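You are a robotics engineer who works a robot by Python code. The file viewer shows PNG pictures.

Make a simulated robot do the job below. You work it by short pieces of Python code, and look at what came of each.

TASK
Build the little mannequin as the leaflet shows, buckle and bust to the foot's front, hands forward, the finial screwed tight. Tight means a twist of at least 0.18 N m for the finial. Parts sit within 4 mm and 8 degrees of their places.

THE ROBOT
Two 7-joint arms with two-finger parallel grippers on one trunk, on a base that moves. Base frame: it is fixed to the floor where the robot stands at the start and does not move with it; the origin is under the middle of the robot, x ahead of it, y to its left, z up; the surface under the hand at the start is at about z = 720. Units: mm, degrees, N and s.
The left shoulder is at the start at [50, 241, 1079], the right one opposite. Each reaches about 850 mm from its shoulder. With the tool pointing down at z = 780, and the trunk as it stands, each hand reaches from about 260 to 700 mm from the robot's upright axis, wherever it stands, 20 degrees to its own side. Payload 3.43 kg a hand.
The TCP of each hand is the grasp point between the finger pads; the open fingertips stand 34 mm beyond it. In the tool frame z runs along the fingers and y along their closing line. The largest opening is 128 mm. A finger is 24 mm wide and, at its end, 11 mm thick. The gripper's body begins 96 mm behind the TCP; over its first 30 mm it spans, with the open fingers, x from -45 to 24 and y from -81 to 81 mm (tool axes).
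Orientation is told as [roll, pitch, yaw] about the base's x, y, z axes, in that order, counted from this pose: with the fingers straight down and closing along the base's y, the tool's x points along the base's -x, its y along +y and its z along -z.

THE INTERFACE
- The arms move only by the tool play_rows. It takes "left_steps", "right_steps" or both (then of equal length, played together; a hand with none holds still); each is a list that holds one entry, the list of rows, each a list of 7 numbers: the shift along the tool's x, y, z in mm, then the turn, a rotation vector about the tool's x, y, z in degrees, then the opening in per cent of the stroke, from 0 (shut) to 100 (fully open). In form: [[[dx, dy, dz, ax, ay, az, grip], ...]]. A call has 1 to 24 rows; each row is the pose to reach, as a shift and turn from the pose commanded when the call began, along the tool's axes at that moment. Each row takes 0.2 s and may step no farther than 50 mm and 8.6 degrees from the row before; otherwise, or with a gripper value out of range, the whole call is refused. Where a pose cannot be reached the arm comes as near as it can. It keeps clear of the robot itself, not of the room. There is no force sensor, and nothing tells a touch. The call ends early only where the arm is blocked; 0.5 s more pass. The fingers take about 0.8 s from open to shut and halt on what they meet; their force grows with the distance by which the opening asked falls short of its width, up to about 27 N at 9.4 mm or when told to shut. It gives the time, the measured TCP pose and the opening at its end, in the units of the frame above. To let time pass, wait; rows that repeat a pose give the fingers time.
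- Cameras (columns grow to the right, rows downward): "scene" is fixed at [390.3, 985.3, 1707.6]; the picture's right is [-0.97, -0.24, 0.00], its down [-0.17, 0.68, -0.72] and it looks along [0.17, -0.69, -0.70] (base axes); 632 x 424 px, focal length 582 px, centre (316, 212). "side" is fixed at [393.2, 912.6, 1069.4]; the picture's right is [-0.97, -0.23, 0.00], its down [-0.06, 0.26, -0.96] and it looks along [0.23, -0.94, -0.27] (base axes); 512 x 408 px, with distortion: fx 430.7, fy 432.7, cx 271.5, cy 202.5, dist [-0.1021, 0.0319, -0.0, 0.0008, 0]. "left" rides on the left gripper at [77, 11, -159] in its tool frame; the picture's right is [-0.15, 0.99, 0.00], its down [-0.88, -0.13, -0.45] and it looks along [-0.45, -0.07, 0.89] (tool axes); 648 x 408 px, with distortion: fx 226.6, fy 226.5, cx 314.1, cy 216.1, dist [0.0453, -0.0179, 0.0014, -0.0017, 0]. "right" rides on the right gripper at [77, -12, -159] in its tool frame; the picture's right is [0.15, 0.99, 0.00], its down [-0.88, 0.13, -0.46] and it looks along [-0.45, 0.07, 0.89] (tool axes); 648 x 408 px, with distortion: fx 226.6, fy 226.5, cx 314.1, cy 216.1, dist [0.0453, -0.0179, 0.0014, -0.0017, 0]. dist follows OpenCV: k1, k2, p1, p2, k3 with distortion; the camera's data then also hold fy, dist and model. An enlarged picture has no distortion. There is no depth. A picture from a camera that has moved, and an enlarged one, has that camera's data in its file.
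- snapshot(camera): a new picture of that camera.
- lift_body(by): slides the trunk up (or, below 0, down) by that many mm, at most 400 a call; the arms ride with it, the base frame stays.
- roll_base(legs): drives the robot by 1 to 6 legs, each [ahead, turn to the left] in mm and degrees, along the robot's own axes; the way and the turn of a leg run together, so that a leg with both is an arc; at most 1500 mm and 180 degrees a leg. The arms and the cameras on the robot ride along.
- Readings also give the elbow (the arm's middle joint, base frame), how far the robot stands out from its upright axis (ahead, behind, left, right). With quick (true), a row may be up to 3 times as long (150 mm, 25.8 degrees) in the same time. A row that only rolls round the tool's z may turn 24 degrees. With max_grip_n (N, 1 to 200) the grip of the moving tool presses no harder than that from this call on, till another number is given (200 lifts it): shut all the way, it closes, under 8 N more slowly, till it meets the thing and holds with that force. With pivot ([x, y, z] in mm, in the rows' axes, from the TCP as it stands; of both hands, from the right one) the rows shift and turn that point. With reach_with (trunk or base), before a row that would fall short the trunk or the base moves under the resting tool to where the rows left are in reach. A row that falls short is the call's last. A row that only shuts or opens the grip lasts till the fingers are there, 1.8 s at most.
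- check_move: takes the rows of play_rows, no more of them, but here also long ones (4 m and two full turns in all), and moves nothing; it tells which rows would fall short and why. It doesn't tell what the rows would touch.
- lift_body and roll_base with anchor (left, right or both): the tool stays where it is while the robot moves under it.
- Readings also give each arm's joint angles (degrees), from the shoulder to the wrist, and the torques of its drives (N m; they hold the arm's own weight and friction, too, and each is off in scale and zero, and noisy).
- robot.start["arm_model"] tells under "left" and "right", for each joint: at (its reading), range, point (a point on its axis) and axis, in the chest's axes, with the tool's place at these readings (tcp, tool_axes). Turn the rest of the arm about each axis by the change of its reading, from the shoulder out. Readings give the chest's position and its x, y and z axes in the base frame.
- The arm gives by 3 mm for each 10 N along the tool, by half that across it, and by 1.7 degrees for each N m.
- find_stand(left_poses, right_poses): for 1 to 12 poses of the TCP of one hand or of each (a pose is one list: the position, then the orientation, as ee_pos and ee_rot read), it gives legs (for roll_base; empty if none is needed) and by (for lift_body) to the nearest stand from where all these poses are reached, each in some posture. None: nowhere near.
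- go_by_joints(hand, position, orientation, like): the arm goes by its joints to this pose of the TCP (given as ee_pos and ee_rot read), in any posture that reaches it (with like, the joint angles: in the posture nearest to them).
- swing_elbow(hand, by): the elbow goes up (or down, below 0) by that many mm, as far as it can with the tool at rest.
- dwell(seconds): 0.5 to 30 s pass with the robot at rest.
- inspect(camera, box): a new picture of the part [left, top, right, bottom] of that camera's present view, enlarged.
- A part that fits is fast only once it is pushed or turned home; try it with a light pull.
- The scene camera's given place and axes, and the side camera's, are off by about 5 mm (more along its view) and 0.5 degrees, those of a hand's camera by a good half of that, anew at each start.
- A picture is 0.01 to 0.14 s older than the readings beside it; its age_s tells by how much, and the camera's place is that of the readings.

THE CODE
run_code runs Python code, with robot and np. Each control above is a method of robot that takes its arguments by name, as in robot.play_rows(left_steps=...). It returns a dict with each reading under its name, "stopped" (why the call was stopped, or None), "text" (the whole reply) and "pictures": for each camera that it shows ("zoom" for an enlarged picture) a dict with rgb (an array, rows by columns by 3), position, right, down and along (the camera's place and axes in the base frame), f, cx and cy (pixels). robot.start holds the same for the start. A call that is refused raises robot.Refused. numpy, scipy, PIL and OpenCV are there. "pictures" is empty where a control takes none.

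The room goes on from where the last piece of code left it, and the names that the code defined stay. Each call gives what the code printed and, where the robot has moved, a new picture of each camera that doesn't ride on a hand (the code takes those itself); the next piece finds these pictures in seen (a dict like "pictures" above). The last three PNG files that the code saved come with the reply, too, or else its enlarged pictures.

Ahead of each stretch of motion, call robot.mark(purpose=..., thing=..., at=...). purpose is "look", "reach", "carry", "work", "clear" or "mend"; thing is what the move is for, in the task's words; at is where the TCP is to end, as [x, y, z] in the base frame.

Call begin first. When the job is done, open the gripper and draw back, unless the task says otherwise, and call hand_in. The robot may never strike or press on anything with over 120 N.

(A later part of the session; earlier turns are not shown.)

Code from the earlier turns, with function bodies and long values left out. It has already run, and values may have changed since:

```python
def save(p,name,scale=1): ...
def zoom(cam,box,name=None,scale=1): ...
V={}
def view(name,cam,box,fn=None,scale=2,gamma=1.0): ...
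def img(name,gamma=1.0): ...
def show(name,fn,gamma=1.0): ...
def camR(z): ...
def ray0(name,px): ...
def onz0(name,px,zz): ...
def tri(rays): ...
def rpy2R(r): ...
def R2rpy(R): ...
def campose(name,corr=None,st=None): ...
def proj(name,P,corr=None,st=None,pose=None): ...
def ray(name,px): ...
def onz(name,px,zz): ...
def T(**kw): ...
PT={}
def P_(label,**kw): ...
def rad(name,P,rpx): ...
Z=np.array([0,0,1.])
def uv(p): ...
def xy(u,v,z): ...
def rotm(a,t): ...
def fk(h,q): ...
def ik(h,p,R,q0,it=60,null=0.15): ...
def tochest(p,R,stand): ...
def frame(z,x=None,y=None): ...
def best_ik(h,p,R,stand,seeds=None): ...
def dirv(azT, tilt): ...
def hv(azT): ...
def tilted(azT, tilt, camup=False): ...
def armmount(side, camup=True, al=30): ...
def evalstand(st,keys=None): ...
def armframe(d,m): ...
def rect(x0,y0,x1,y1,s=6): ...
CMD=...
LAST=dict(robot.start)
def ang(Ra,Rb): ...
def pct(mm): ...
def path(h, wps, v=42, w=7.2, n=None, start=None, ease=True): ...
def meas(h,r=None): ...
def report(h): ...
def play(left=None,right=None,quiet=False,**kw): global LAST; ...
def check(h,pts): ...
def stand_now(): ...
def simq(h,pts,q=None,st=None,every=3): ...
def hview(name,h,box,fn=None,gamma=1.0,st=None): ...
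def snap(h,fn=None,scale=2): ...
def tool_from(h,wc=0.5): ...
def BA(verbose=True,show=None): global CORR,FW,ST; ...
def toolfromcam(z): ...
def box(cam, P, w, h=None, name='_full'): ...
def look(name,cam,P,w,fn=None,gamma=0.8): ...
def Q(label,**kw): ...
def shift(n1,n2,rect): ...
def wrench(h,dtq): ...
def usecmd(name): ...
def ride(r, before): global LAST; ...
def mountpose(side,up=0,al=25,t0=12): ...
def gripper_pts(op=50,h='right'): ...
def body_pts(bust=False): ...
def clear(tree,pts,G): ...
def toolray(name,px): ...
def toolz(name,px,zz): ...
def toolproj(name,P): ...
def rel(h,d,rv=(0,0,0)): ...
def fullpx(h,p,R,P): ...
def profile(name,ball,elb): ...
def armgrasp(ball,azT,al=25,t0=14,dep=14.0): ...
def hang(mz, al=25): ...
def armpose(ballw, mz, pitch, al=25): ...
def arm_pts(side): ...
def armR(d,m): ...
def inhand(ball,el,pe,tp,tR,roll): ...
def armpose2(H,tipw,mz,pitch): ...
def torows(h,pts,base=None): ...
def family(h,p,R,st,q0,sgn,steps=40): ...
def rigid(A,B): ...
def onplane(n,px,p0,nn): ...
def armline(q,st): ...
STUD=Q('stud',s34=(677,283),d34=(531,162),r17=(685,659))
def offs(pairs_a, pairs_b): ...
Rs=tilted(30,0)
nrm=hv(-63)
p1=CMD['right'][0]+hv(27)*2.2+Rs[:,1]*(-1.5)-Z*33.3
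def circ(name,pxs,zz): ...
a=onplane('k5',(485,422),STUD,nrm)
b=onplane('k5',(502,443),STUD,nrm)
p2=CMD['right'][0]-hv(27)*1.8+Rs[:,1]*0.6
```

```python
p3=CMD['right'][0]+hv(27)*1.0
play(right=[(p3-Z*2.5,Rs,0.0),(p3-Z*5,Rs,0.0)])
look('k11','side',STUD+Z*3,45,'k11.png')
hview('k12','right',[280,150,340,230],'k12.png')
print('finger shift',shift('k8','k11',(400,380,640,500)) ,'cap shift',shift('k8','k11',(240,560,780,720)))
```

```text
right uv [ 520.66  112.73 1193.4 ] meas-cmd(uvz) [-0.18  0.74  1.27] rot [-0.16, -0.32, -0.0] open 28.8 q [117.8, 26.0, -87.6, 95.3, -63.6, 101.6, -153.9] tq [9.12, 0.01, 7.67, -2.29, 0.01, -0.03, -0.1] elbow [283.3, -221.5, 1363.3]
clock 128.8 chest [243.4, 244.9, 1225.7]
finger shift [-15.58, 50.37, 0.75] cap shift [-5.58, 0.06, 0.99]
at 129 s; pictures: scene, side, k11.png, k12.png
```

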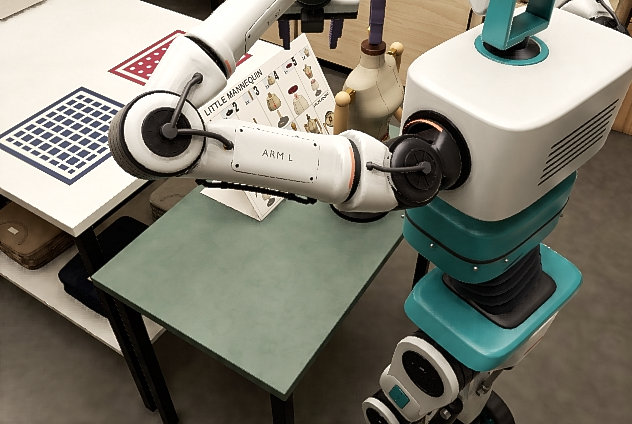

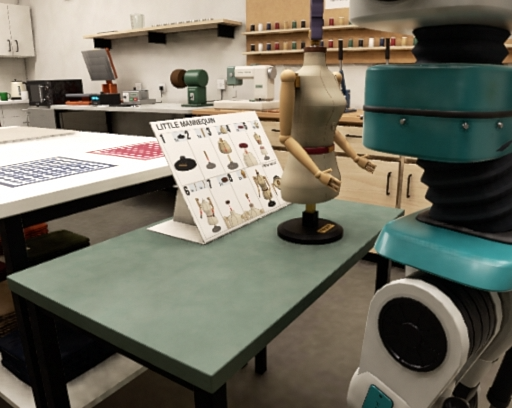

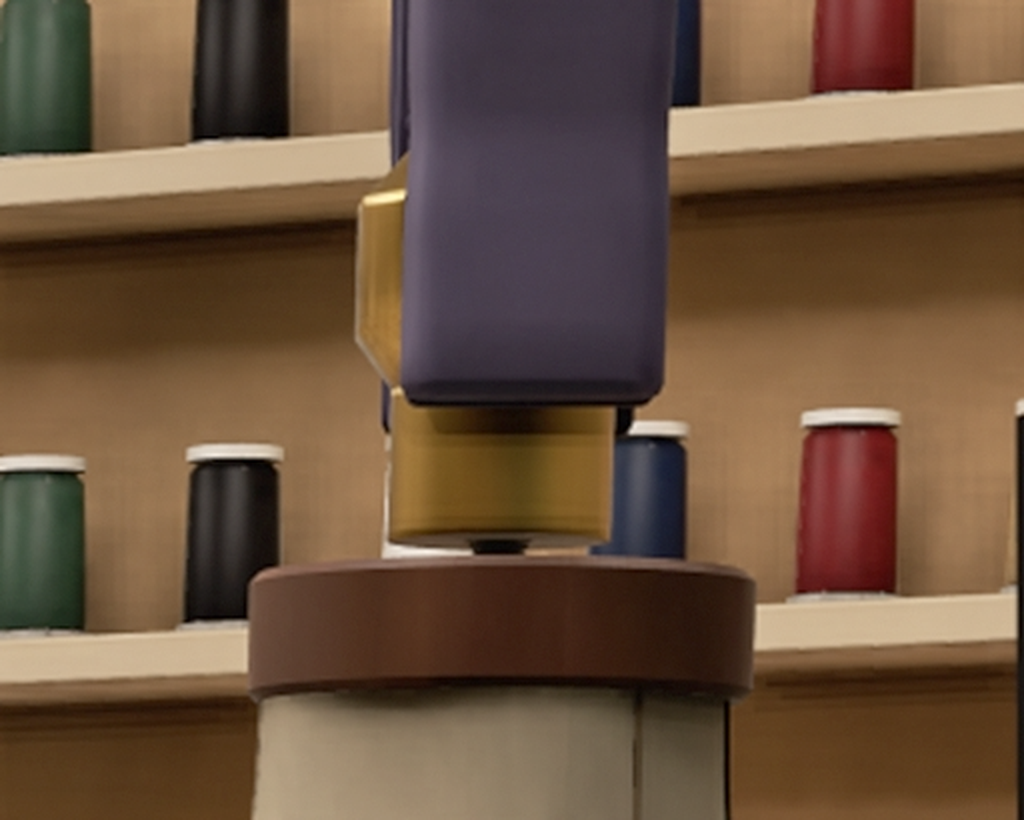

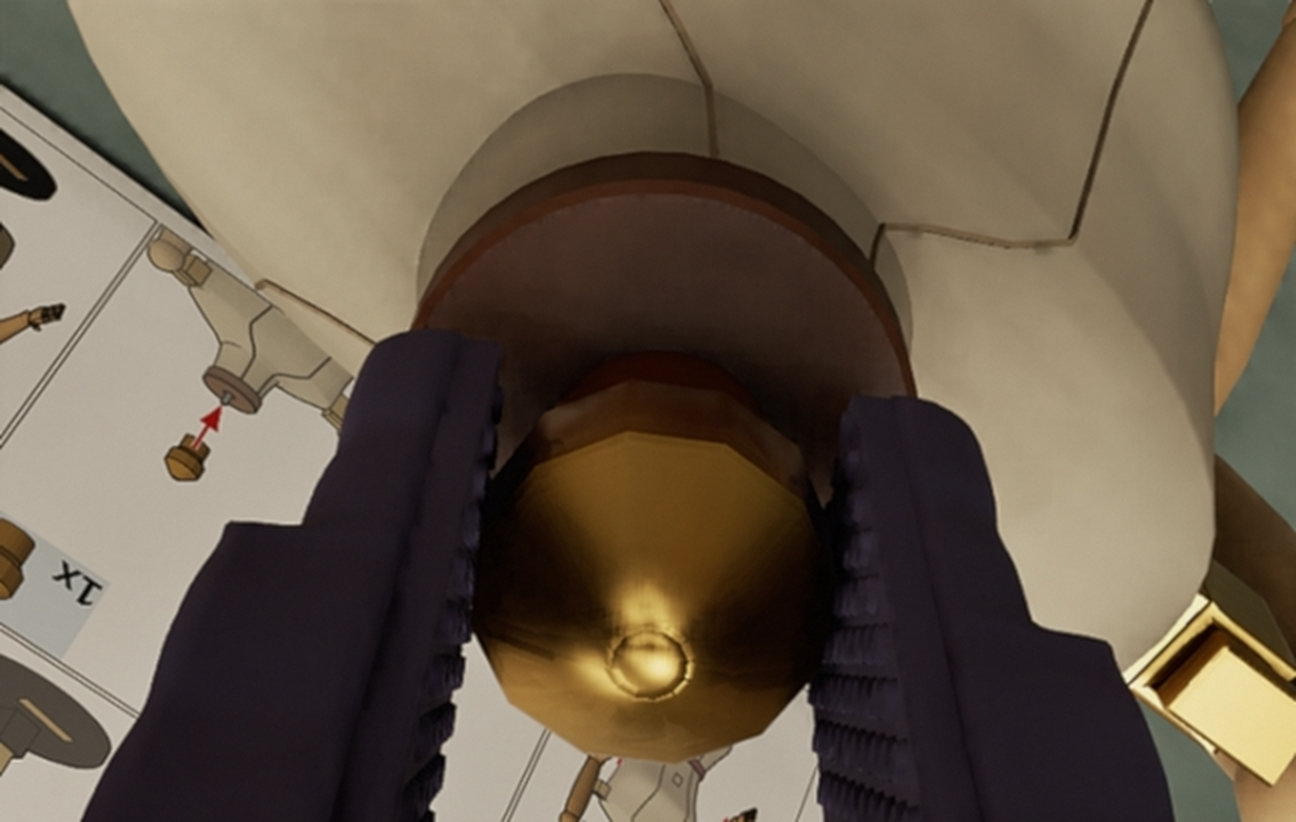

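```python
p4=CMD['right'][0]-Z*2.0
play(right=[(p4,Rs,0.0)])
look('k13','side',STUD+Z*3,45,'k13.png')
print('finger shift',shift('k11','k13',(420,330,680,420)),'shank',shift('k11','k13',(385,440,620,545)) ,'cap shift',shift('k11','k13',(240,570,780,720)))
eccF=np.array([-1.6,-0.1,0])
def screw_pts(deg,dz,n,p0=None,R0=None,grip=0.0,e=None):
    from scipy.spatial.transform import Rotation as Rot
    p0=CMD['right'][0] if p0 is None else p0; R0=CMD['right'][1] if R0 is None else R0
    e=eccF if e is None else e
    c=p0+R0@e; out=[]
    for k in range(1,n+1):
        R=R0@Rot.from_rotvec([0,0,np.radians(deg*k/n)]).as_matrix()
        out.append((c-R@e-Z*dz*k/n,R,grip))
    return out
pts=screw_pts(300,0.8,13)
rows=torows('right',pts); print(np.array(rows))
try:
    print(robot.check_move(right_steps=[rows])['text'])
except Exception as e: print('ERR',e)
```

```text
right uv [ 520.79  112.03 1192.9 ] meas-cmd(uvz) [-0.05  0.05  2.77] rot [0.06, -0.31, -0.0] open 28.8 q [117.7, 26.1, -87.5, 95.3, -63.6, 101.6, -154.0] tq [7.79, 0.01, 6.34, -1.66, 0.09, -0.22, -0.11] elbow [285.7, -221.9, 1363.2]
clock 129.2 chest [243.3, 245.0, 1225.8]
finger shift [0.52, 0.43, 0.99] shank [0.39, 0.55, 0.99] cap shift [0.34, 0.37, 1.0]
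[[ -0.17   0.62   0.06   0.     0.    23.08   0.  ]
 [ -0.56   1.12   0.12   0.     0.    46.15   0.  ]
 [ -1.13   1.43   0.18   0.     0.    69.23   0.  ]
 [ -1.76   1.49   0.25   0.     0.    92.31   0.  ]
 [ -2.38   1.3    0.31   0.     0.   115.38   0.  ]
 [ -2.86   0.89   0.37   0.     0.   138.46   0.  ]
 [ -3.15   0.31   0.43   0.     0.   161.54   0.  ]
 [ -3.19  -0.33   0.49   0.     0.   184.62   0.  ]
 [ -2.97  -0.93   0.55   0.     0.   207.69   0.  ]
 [ -2.53  -1.4    0.62   0.     0.   230.77   0.  ]
 [ -1.95  -1.66   0.68   0.     0.   253.85   0.  ]
 [ -1.31  -1.68   0.74  -0.    -0.   276.92   0.  ]
 [ -0.71  -1.44   0.8   -0.    -0.   300.     0.  ]]
every row is in reach
at 129 s; pictures: scene, side, k13.png
```

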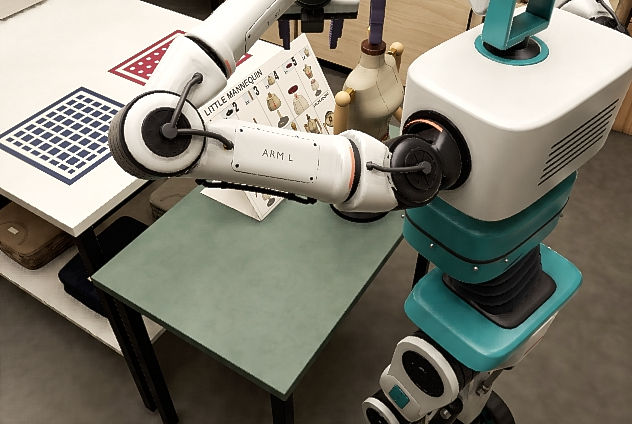

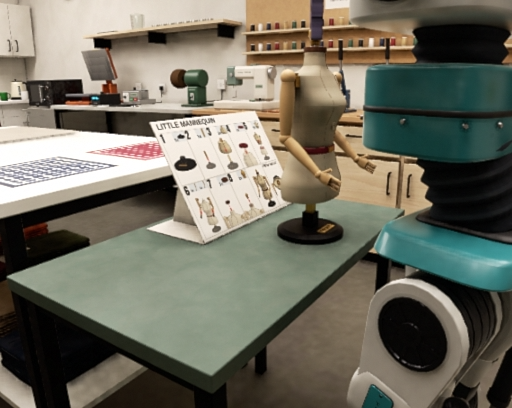

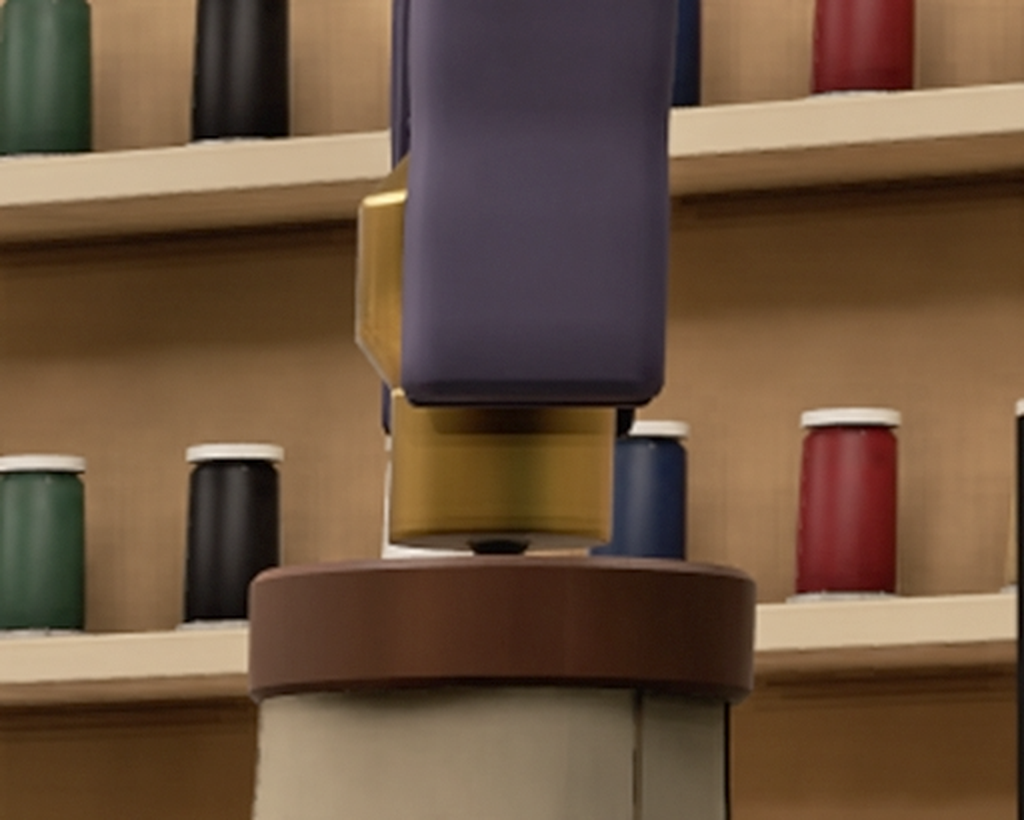

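```python
look('f0','side',xy(523.9,114.3,740),95)
robot.mark(purpose='work',thing='finial',at=[float(x) for x in CMD['right'][0]])
pts=screw_pts(138,0.4,6)
try:
    play(right=pts)
except robot.Refused as e:
    print('refused',e)
look('k14','side',STUD+Z*3,45,'k14.png')
look('f1','side',xy(523.9,114.3,740),95,'f1.png')
snap('right','rt.png')
print('cap shift',shift('k13','k14',(240,570,780,720)))
```

```text
right uv [ 522.1  114.7 1192.9] meas-cmd(uvz) [-0.77  0.51  3.17] rot [0.06, -0.13, 0.1] open 28.8 q [133.9, 23.3, -109.0, 94.6, -50.4, 88.4, -24.8] tq [7.45, -0.27, 4.68, -2.36, 0.05, 0.09, -0.05] elbow [259.4, -190.1, 1422.1]
clock 130.9 chest [243.2, 245.1, 1226.1]
cap shift [-3.39, 0.38, 1.0]
at 131 s; pictures: scene, side, k14.png, f1.png, rt.png
```

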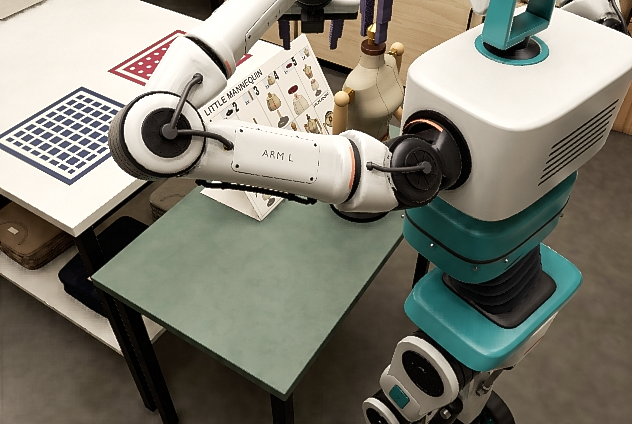

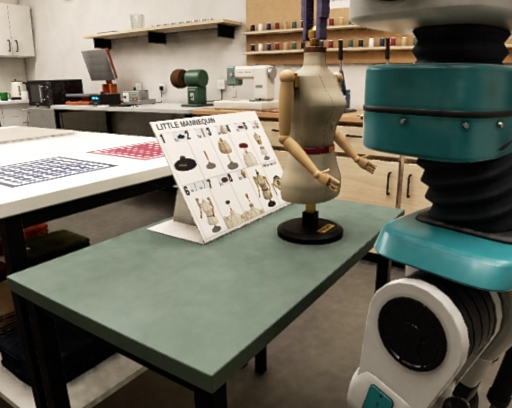

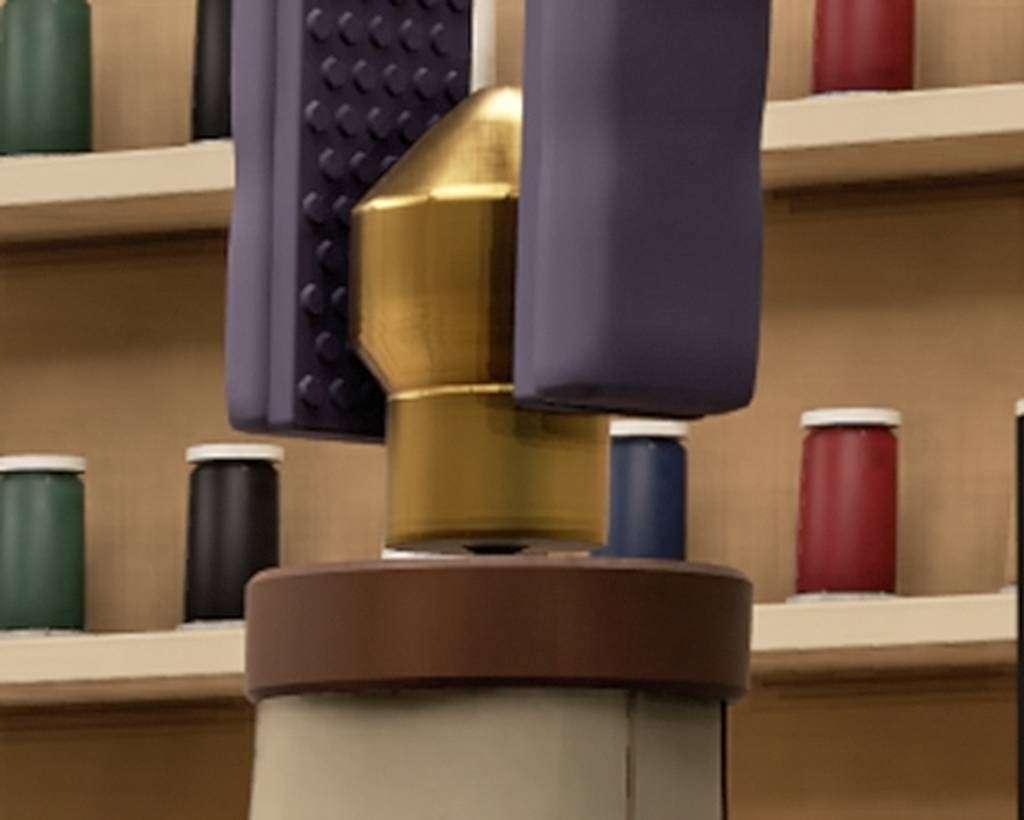

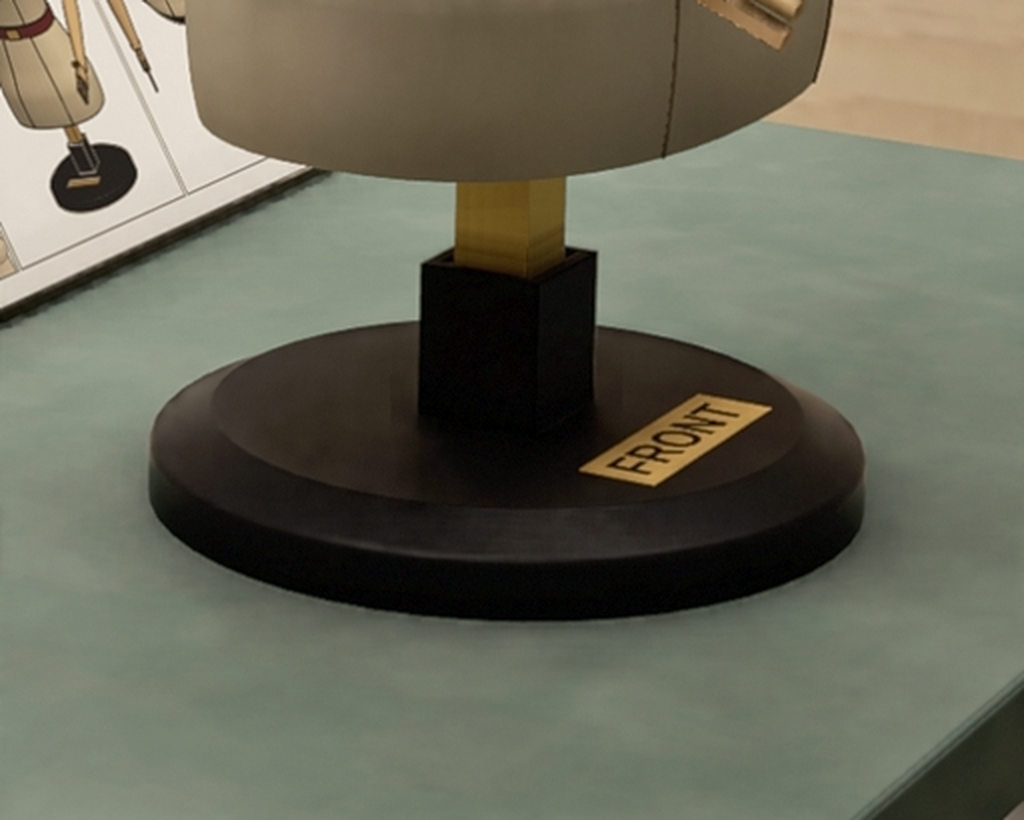

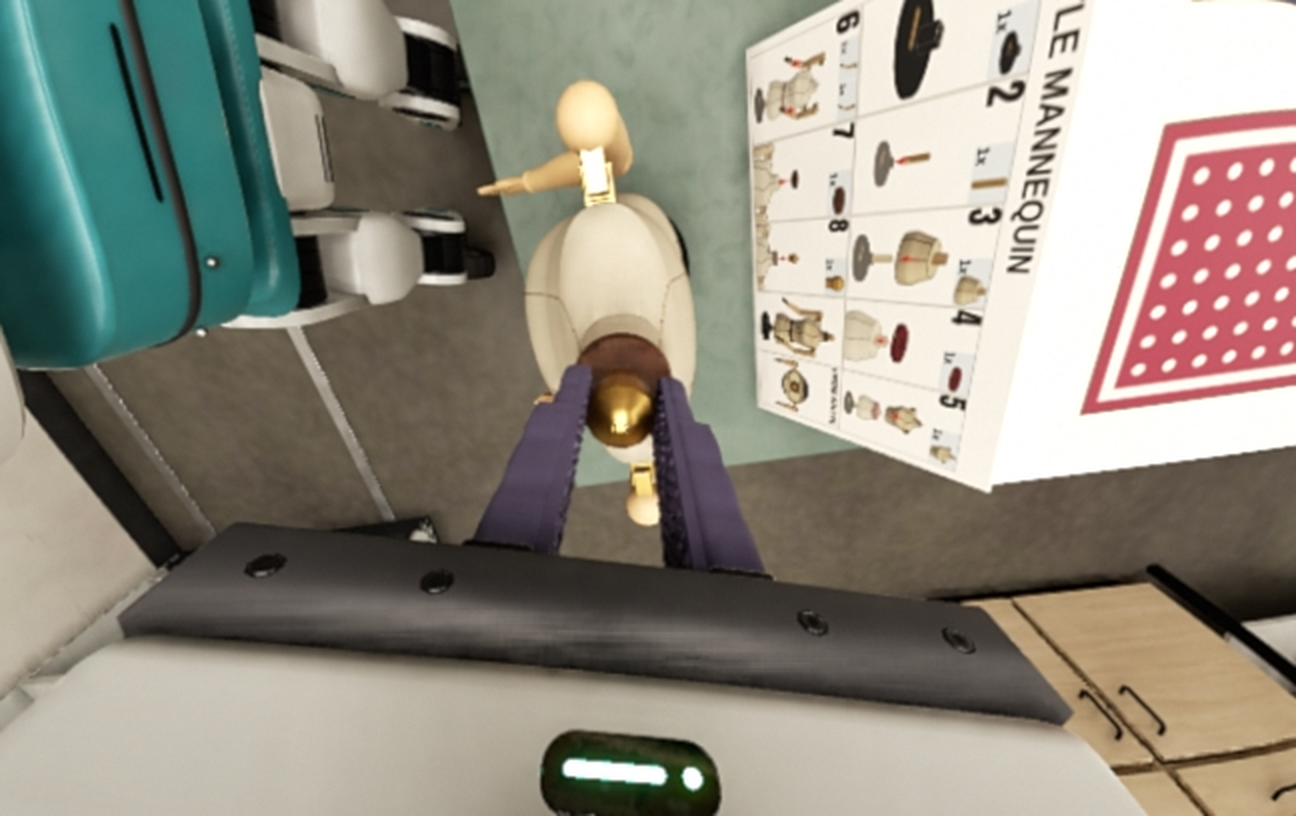

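```python
pts=screw_pts(184,0.5,8)
print(robot.check_move(right_steps=[torows('right',pts)])['text'])
play(right=pts)
look('k15','side',STUD+Z*3,45,'k15.png')
look('f2','side',xy(523.9,114.3,740),95)
print('cap shift',shift('k13','k15',(240,570,780,720)),'label',shift('f0','f2',(570,385,780,495)))
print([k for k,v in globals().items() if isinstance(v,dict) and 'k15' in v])
```

```text
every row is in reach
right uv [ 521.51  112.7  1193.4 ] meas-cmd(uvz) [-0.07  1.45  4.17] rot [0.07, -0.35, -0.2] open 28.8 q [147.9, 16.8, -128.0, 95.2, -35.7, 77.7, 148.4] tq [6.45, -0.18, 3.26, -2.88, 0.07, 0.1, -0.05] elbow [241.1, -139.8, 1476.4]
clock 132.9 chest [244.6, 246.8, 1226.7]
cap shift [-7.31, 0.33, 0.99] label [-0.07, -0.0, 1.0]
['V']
at 133 s; pictures: scene, side, k15.png
```

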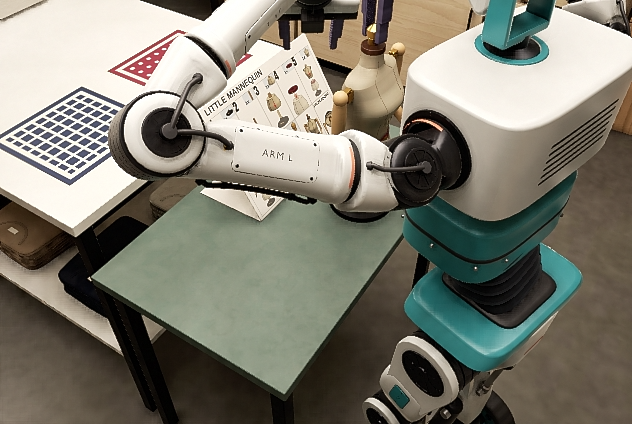

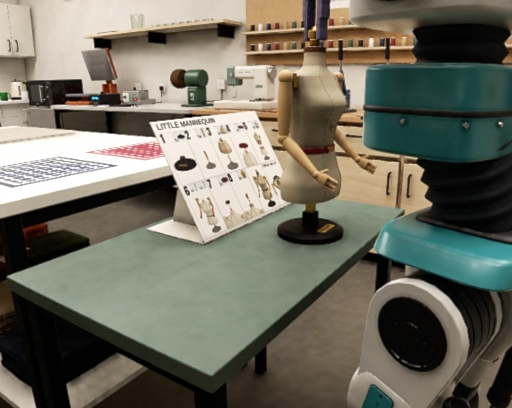

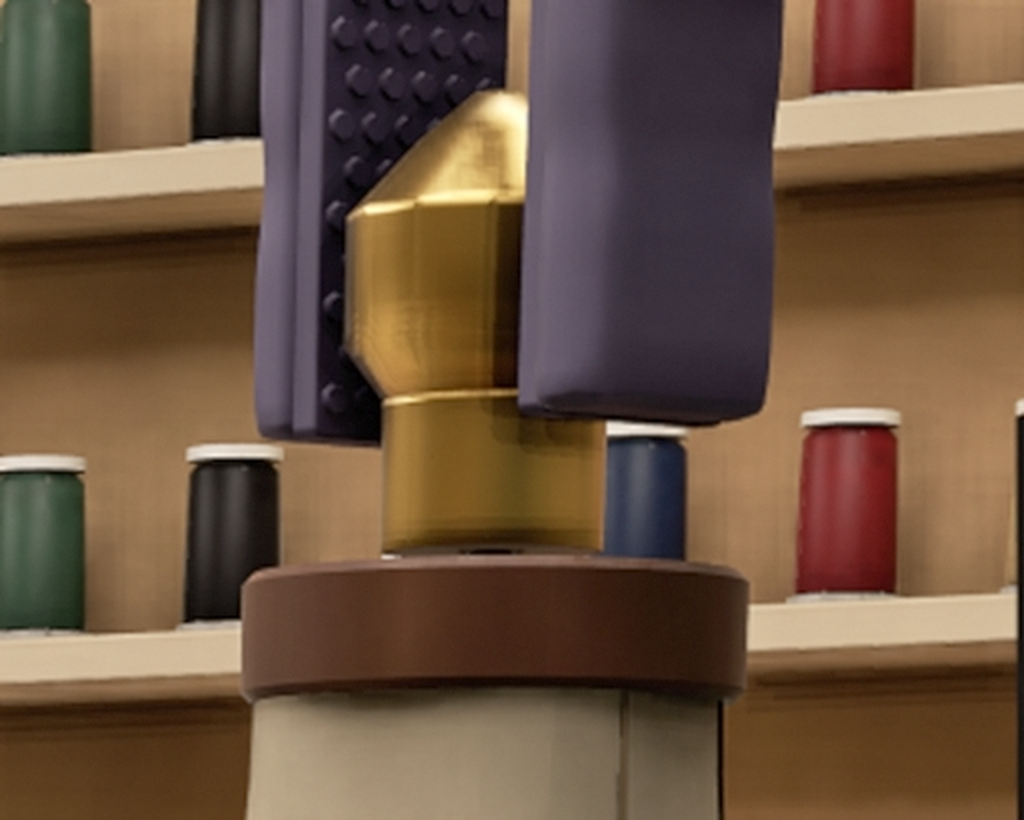

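```python
from scipy.spatial.transform import Rotation as Rot
C0=CMD['right'][0]+CMD['right'][1]@eccF    # commanded place of the finial's axis
print('axis cmd',uv(C0))
def back_pts(deg,pend,gr):
    p0,R0=CMD['right'][0].copy(),CMD['right'][1].copy()
    n=int(np.ceil(deg/23.5))
    out=[(p0,R0,gr)]
    for k in range(1,n+1):
        out.append((p0+(pend-p0)*k/n,R0@Rot.from_rotvec([0,0,-np.radians(deg*k/n)]).as_matrix(),gr))
    return out
go=pct(42)
pts=back_pts(300,C0+Z*1.5,go)
print(robot.check_move(right_steps=[torows('right',pts)])['text'])
robot.mark(purpose='work',thing='finial',at=[float(x) for x in C0+Z*1.5])
play(right=pts)
look('k16','side',STUD+Z*3,45,'k16.png')
hview('k17','right',[280,150,340,230],'k17.png')
print('cap shift',shift('k13','k16',(240,570,780,720)))
```

```text
axis cmd [ 522.28  112.7  1189.23]
every row is in reach
right uv [ 521.44  113.84 1191.7 ] meas-cmd(uvz) [-0.84  1.14  0.97] rot [0.33, -0.16, 0.3] open 41.9 q [116.0, 25.8, -85.7, 94.9, -64.7, 102.7, -131.8] tq [9.22, -0.48, 7.71, -2.18, -0.15, -0.03, -0.05] elbow [288.0, -225.0, 1352.7]
clock 136.5 chest [244.2, 245.5, 1224.2]
cap shift [12.08, -0.65, 0.98]
at 136 s; pictures: scene, side, k16.png, k17.png
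```

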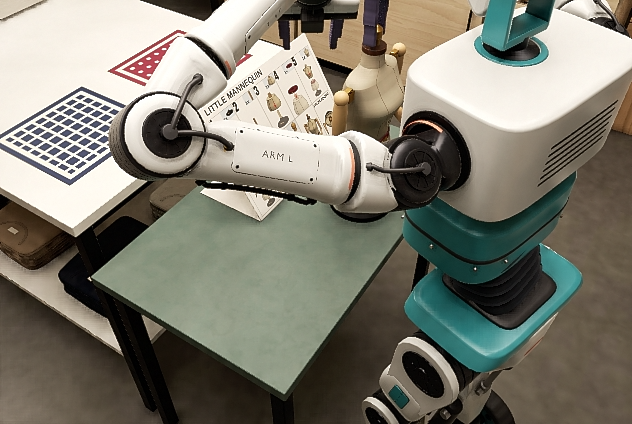

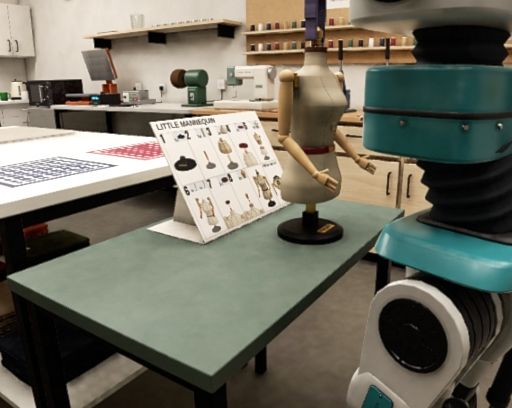

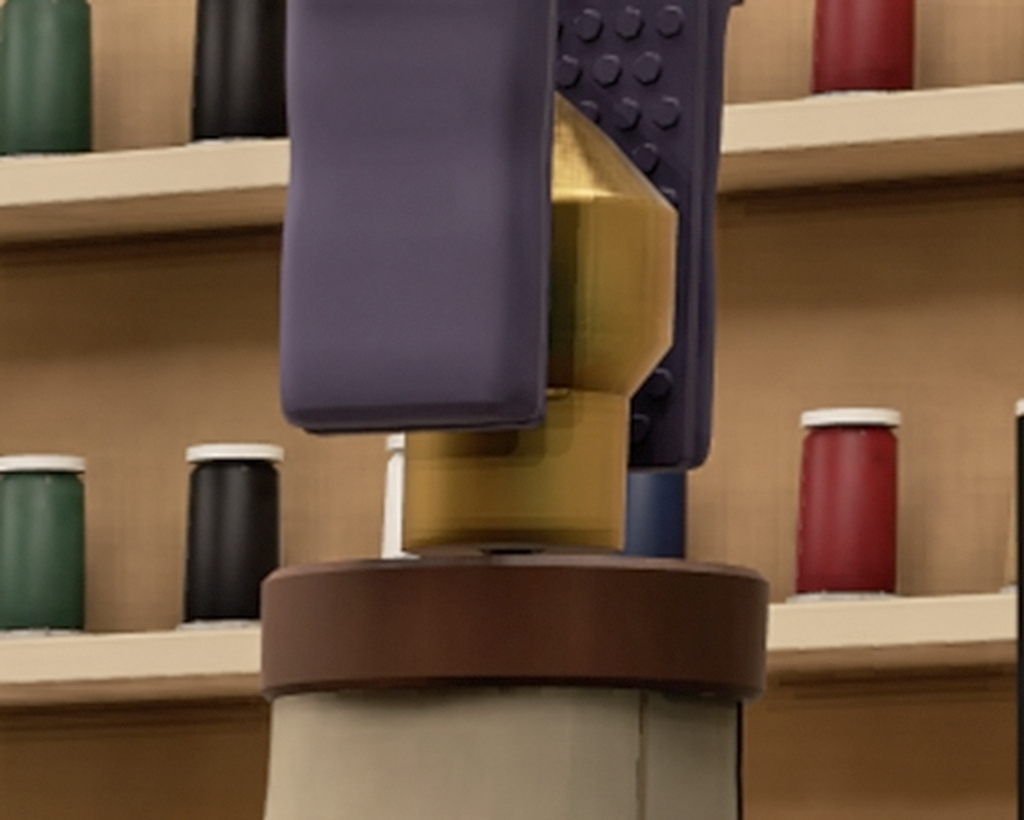

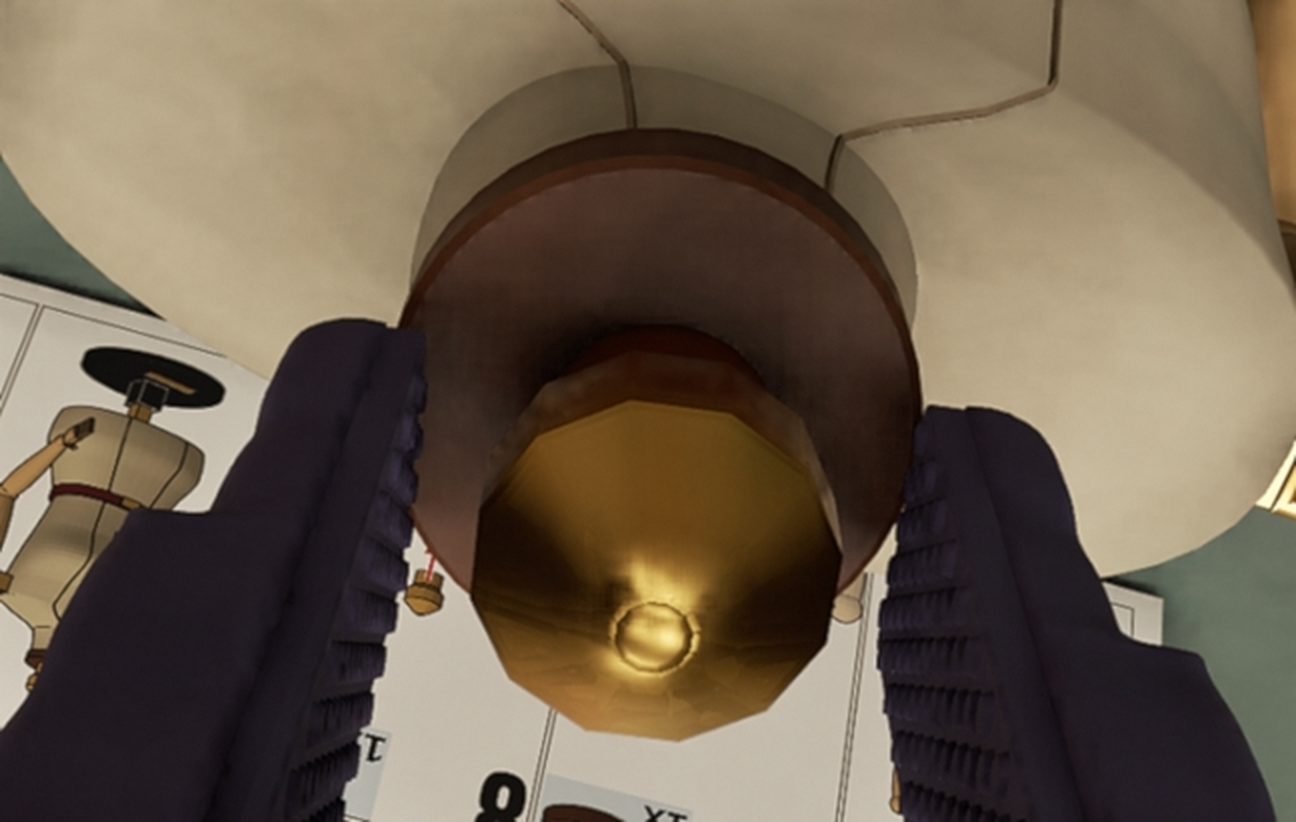

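```python
e2=toolz('k17',(654,636),1.0); print('axis in tool',e2)
e2=np.array([e2[0]-0.25,0,0])
p0,R0=CMD['right'][0].copy(),CMD['right'][1].copy()
pts=[(p0,R0,0.0)]+screw_pts(300,0.83+0.4,13,e=e2)
play(right=pts)
look('k18','side',STUD+Z*3,45,'k18.png')
look('f3','side',xy(523.9,114.3,740),95,'f3.png')
hview('k19','right',[280,150,340,230],'k19.png')
print('cap shift',shift('k13','k18',(240,570,780,720)),'label',shift('f0','f3',(570,385,780,495)))
```

```text
axis in tool [ 2.12 -0.28  1.  ]
right uv [ 519.94  114.81 1190.9 ] meas-cmd(uvz) [-1.18  0.64  1.4 ] rot [0.07, -0.12, -11.1] open 28.7 q [149.1, 15.4, -129.7, 95.5, -33.9, 76.5, 147.4] tq [7.83, 0.95, 4.37, -3.76, 0.08, 0.18, -0.09] elbow [243.3, -130.8, 1478.1]
clock 140.2 chest [244.7, 246.0, 1226.4]
cap shift [10.56, -0.33, 0.99] label [-0.07, 0.01, 1.0]
at 140 s; pictures: scene, side, k18.png, f3.png, k19.png
```

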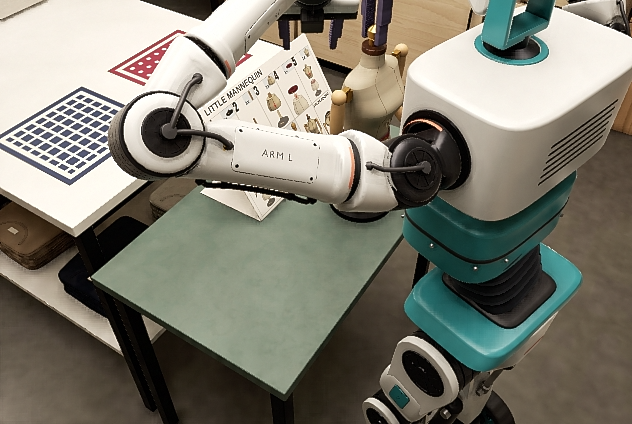

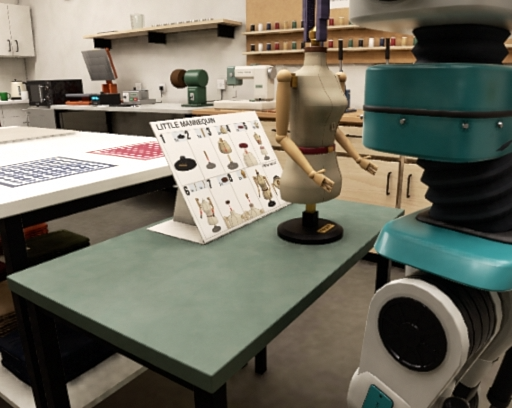

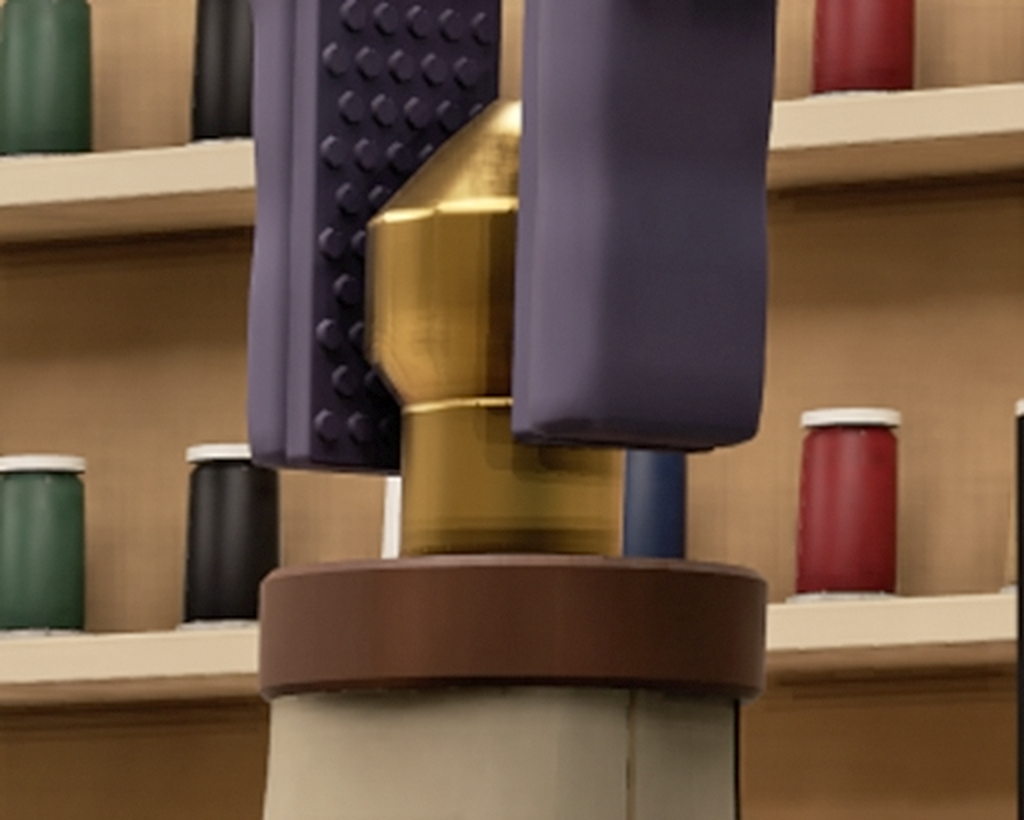

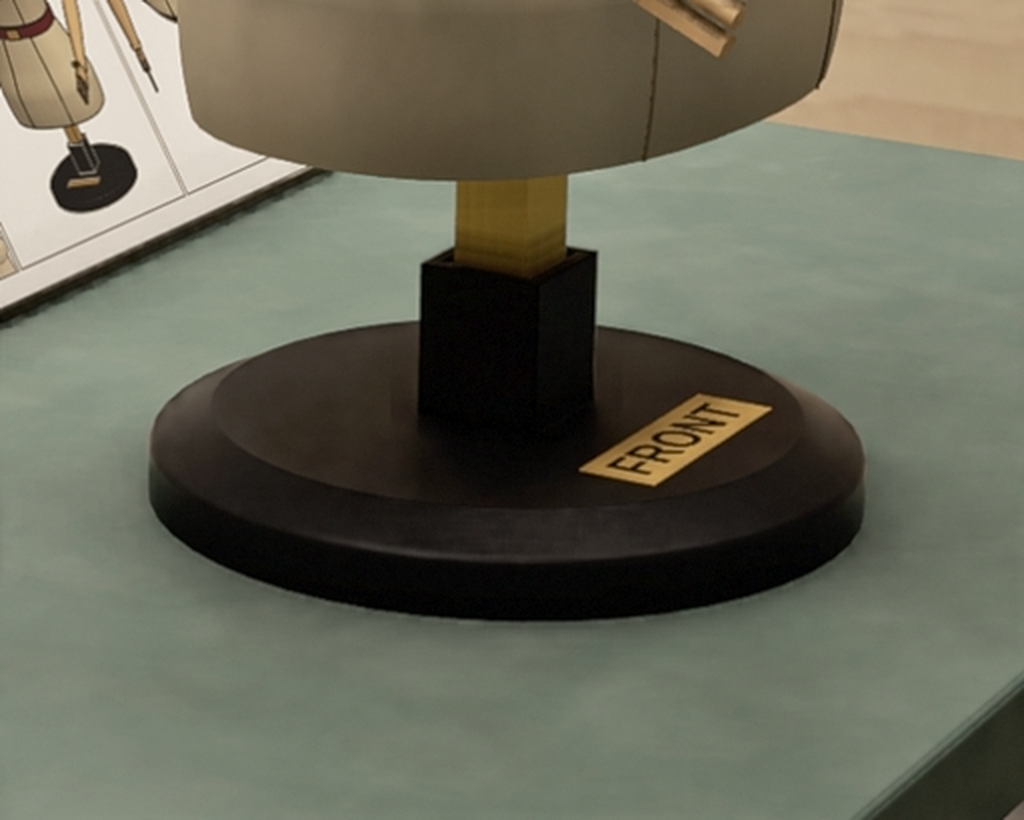

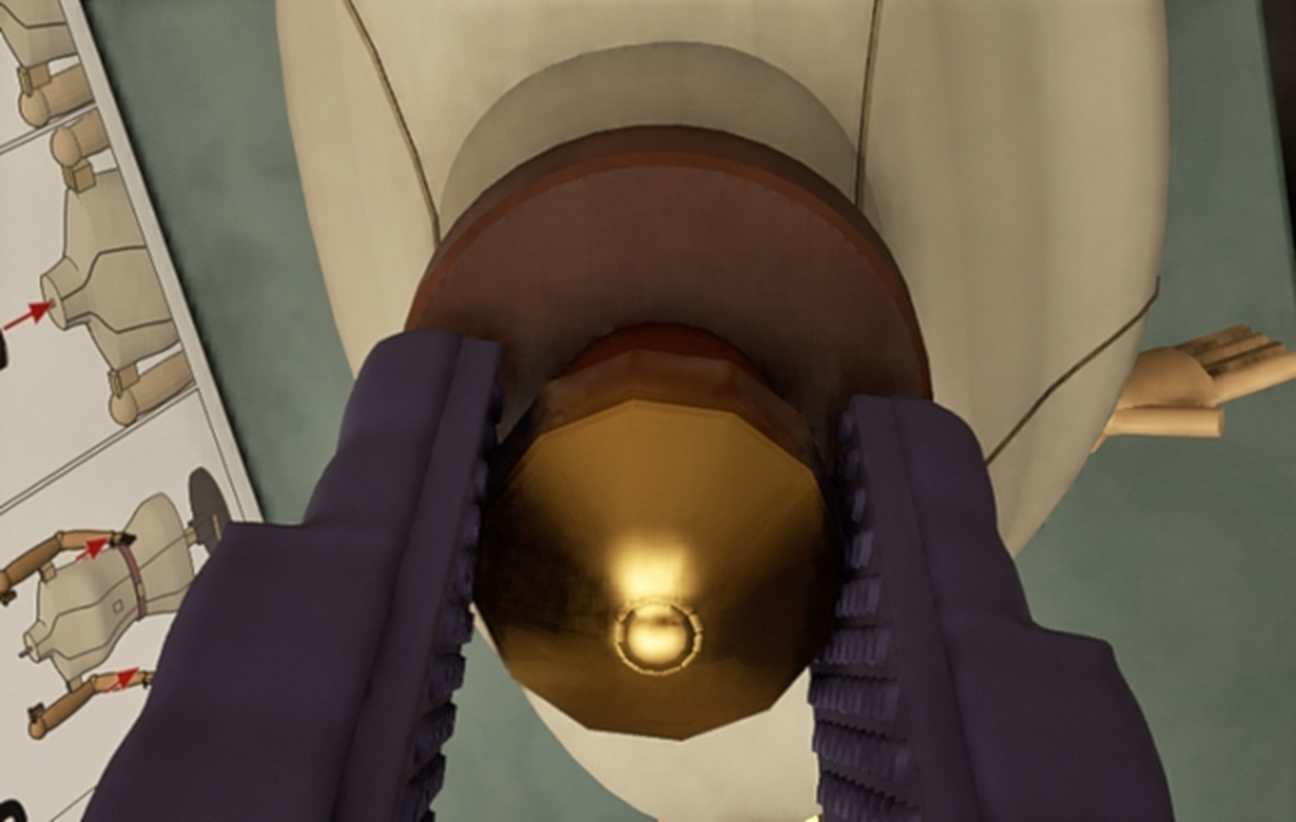

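```python
print(LAST['text'])
print(CMD['right'], Rot.from_matrix(CMD['right'][1]).as_euler('xyz',degrees=True))
look('g0','side',xy(523.9,114.3,785),35,'g0.png')
look('g1','side',xy(500,114.3,950),260,'g1.png')
snap('right','rt.png')
```

```text
clock: 140.2
left_ee_pos: [604.5, 159.4, 1270.2]
left_ee_rot: [0.1, 38.0, 106.1]
left_opening: 63.9
left_joint angles: [137.7, 60.9, -85.1, 130.4, -64.1, 77.8, 39.0]
left_joint torques: [7.03, -3.56, 4.12, -5.4, -0.47, -0.52, 0.0]
left_elbow: [666.4, 562.3, 1350.4]
right_ee_pos: [529.1, -59.8, 1190.9]
right_ee_rot: [-0.1, -0.1, 48.9]
right_opening: 28.7
right_joint angles: [149.1, 15.4, -129.7, 95.5, -33.9, 76.5, 147.4]
right_joint torques: [7.83, 0.95, 4.37, -3.76, 0.08, 0.18, -0.09]
right_elbow: [243.3, -130.8, 1478.1]
right joints allow a turn about the tool's z of: [40.0, -340.0]
trunk travel left (down, up): [-397.0, 4.0]
robot x, y, heading: [242.5, 247.9, -35.7]
stands out: [476.0, 280.0, 562.0, 377.0]
chest position: [244.7, 246.0, 1226.4]
chest axes: [[0.8154, -0.5788, -0.0002], [0.5788, 0.8154, 0.0], [0.0001, -0.0001, 1.0]]
[array([ 530.01,  -60.78, 1189.5 ]), array([[-0.65, -0.76,  0.  ],
       [-0.76,  0.65,  0.  ],
       [ 0.  ,  0.  , -1.  ]])] [-180.     0.  -130.9]
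at 140 s; pictures: g0.png, g1.png, rt.png
```

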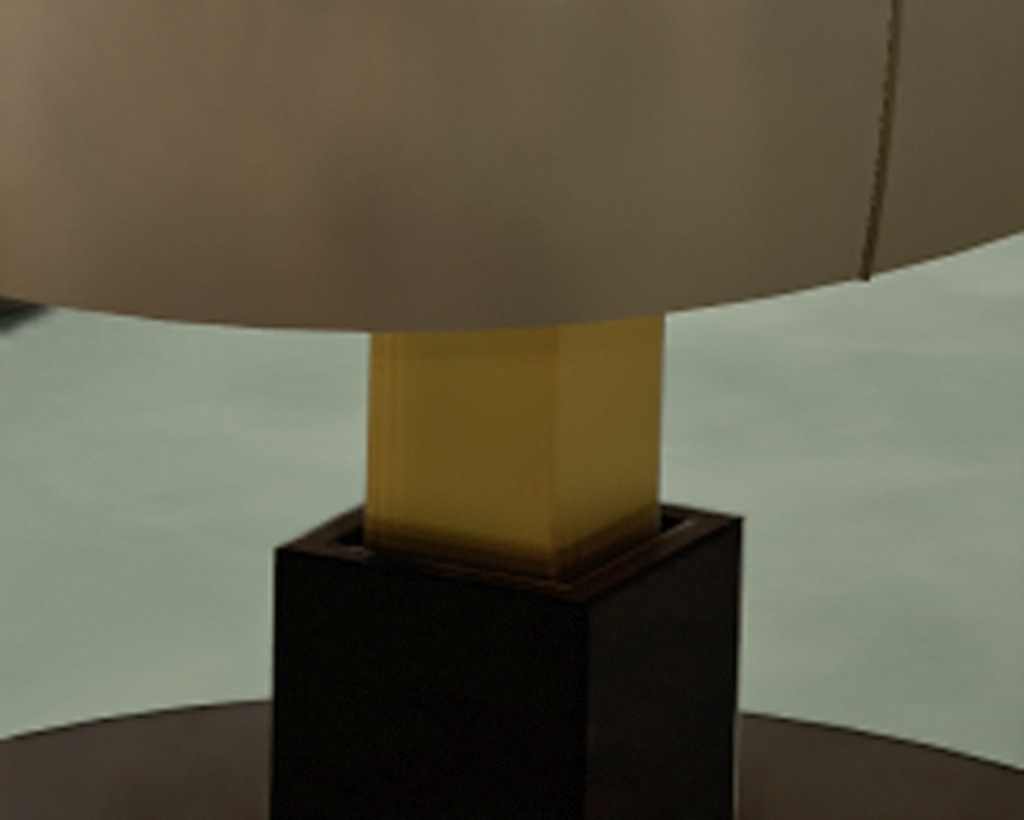

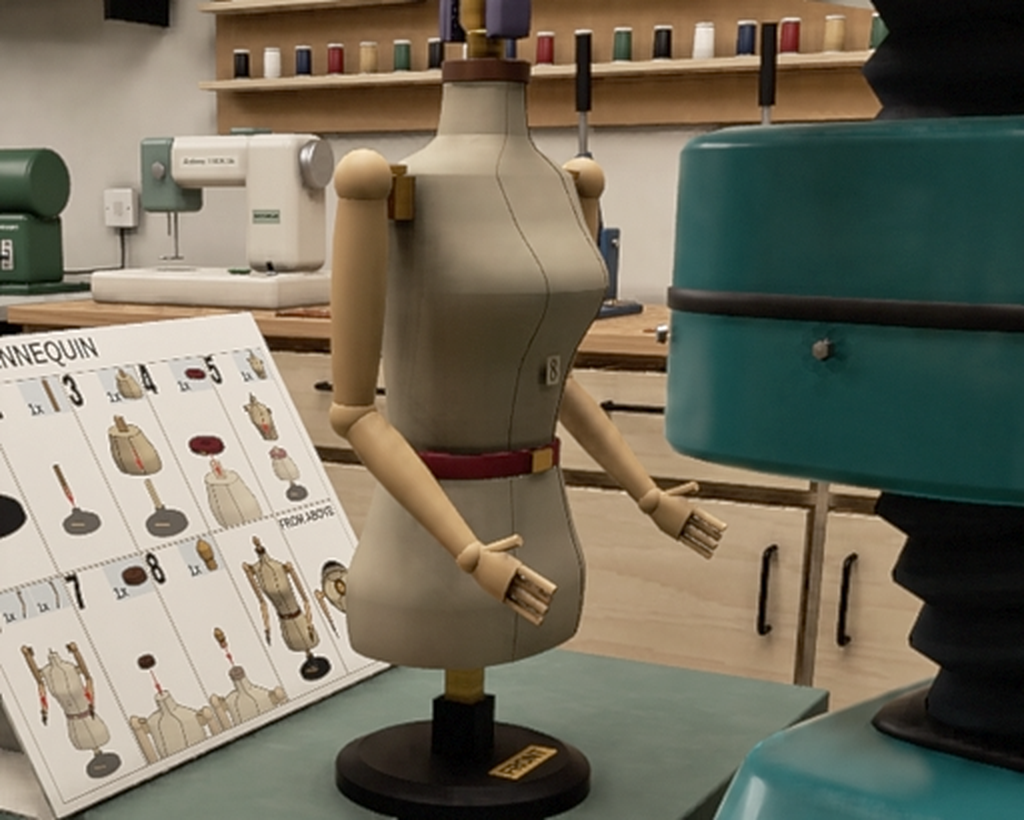

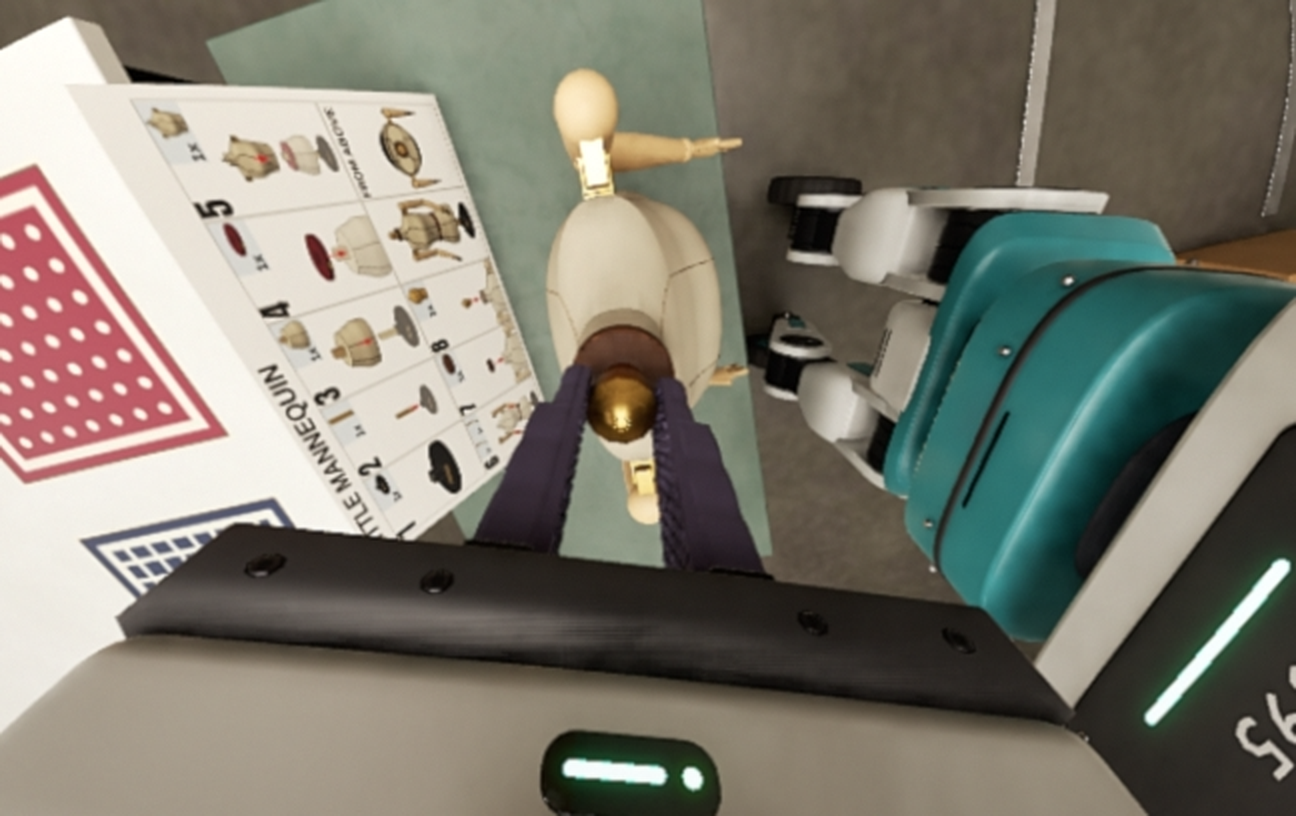

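```python
report('right')
print({k:uv(v) for k,v in PT.items() if k.startswith('lab')})
print(type(V['k18']), V['k18'].keys() if isinstance(V['k18'],dict) else '')
hview('g2','right',[255,20,365,130],'g2.png')
hview('g3','right',[290,210,350,275],'g3.png')
```

```text
right uv [ 519.94  114.81 1190.9 ] meas-cmd(uvz) [-1.18  0.64  1.4 ] rot [0.07, -0.12, -11.1] open 28.7 q [149.1, 15.4, -129.7, 95.5, -33.9, 76.5, 147.4] tq [7.83, 0.95, 4.37, -3.76, 0.08, 0.18, -0.09] elbow [243.3, -130.8, 1478.1]
{'lab++': array([490.96, 144.6 , 740.54]), 'lab-+': array([472.67, 144.61, 740.52]), 'lab--': array([472.73,  84.37, 740.5 ]), 'lab+-': array([491.01,  84.21, 740.6 ])}
<class 'dict'> dict_keys(['position', 'right', 'down', 'along', 'f', 'cx', 'cy', 'age_s', 'rgb', 'cam', 'scale'])
at 140 s; pictures: g2.png, g3.png
```

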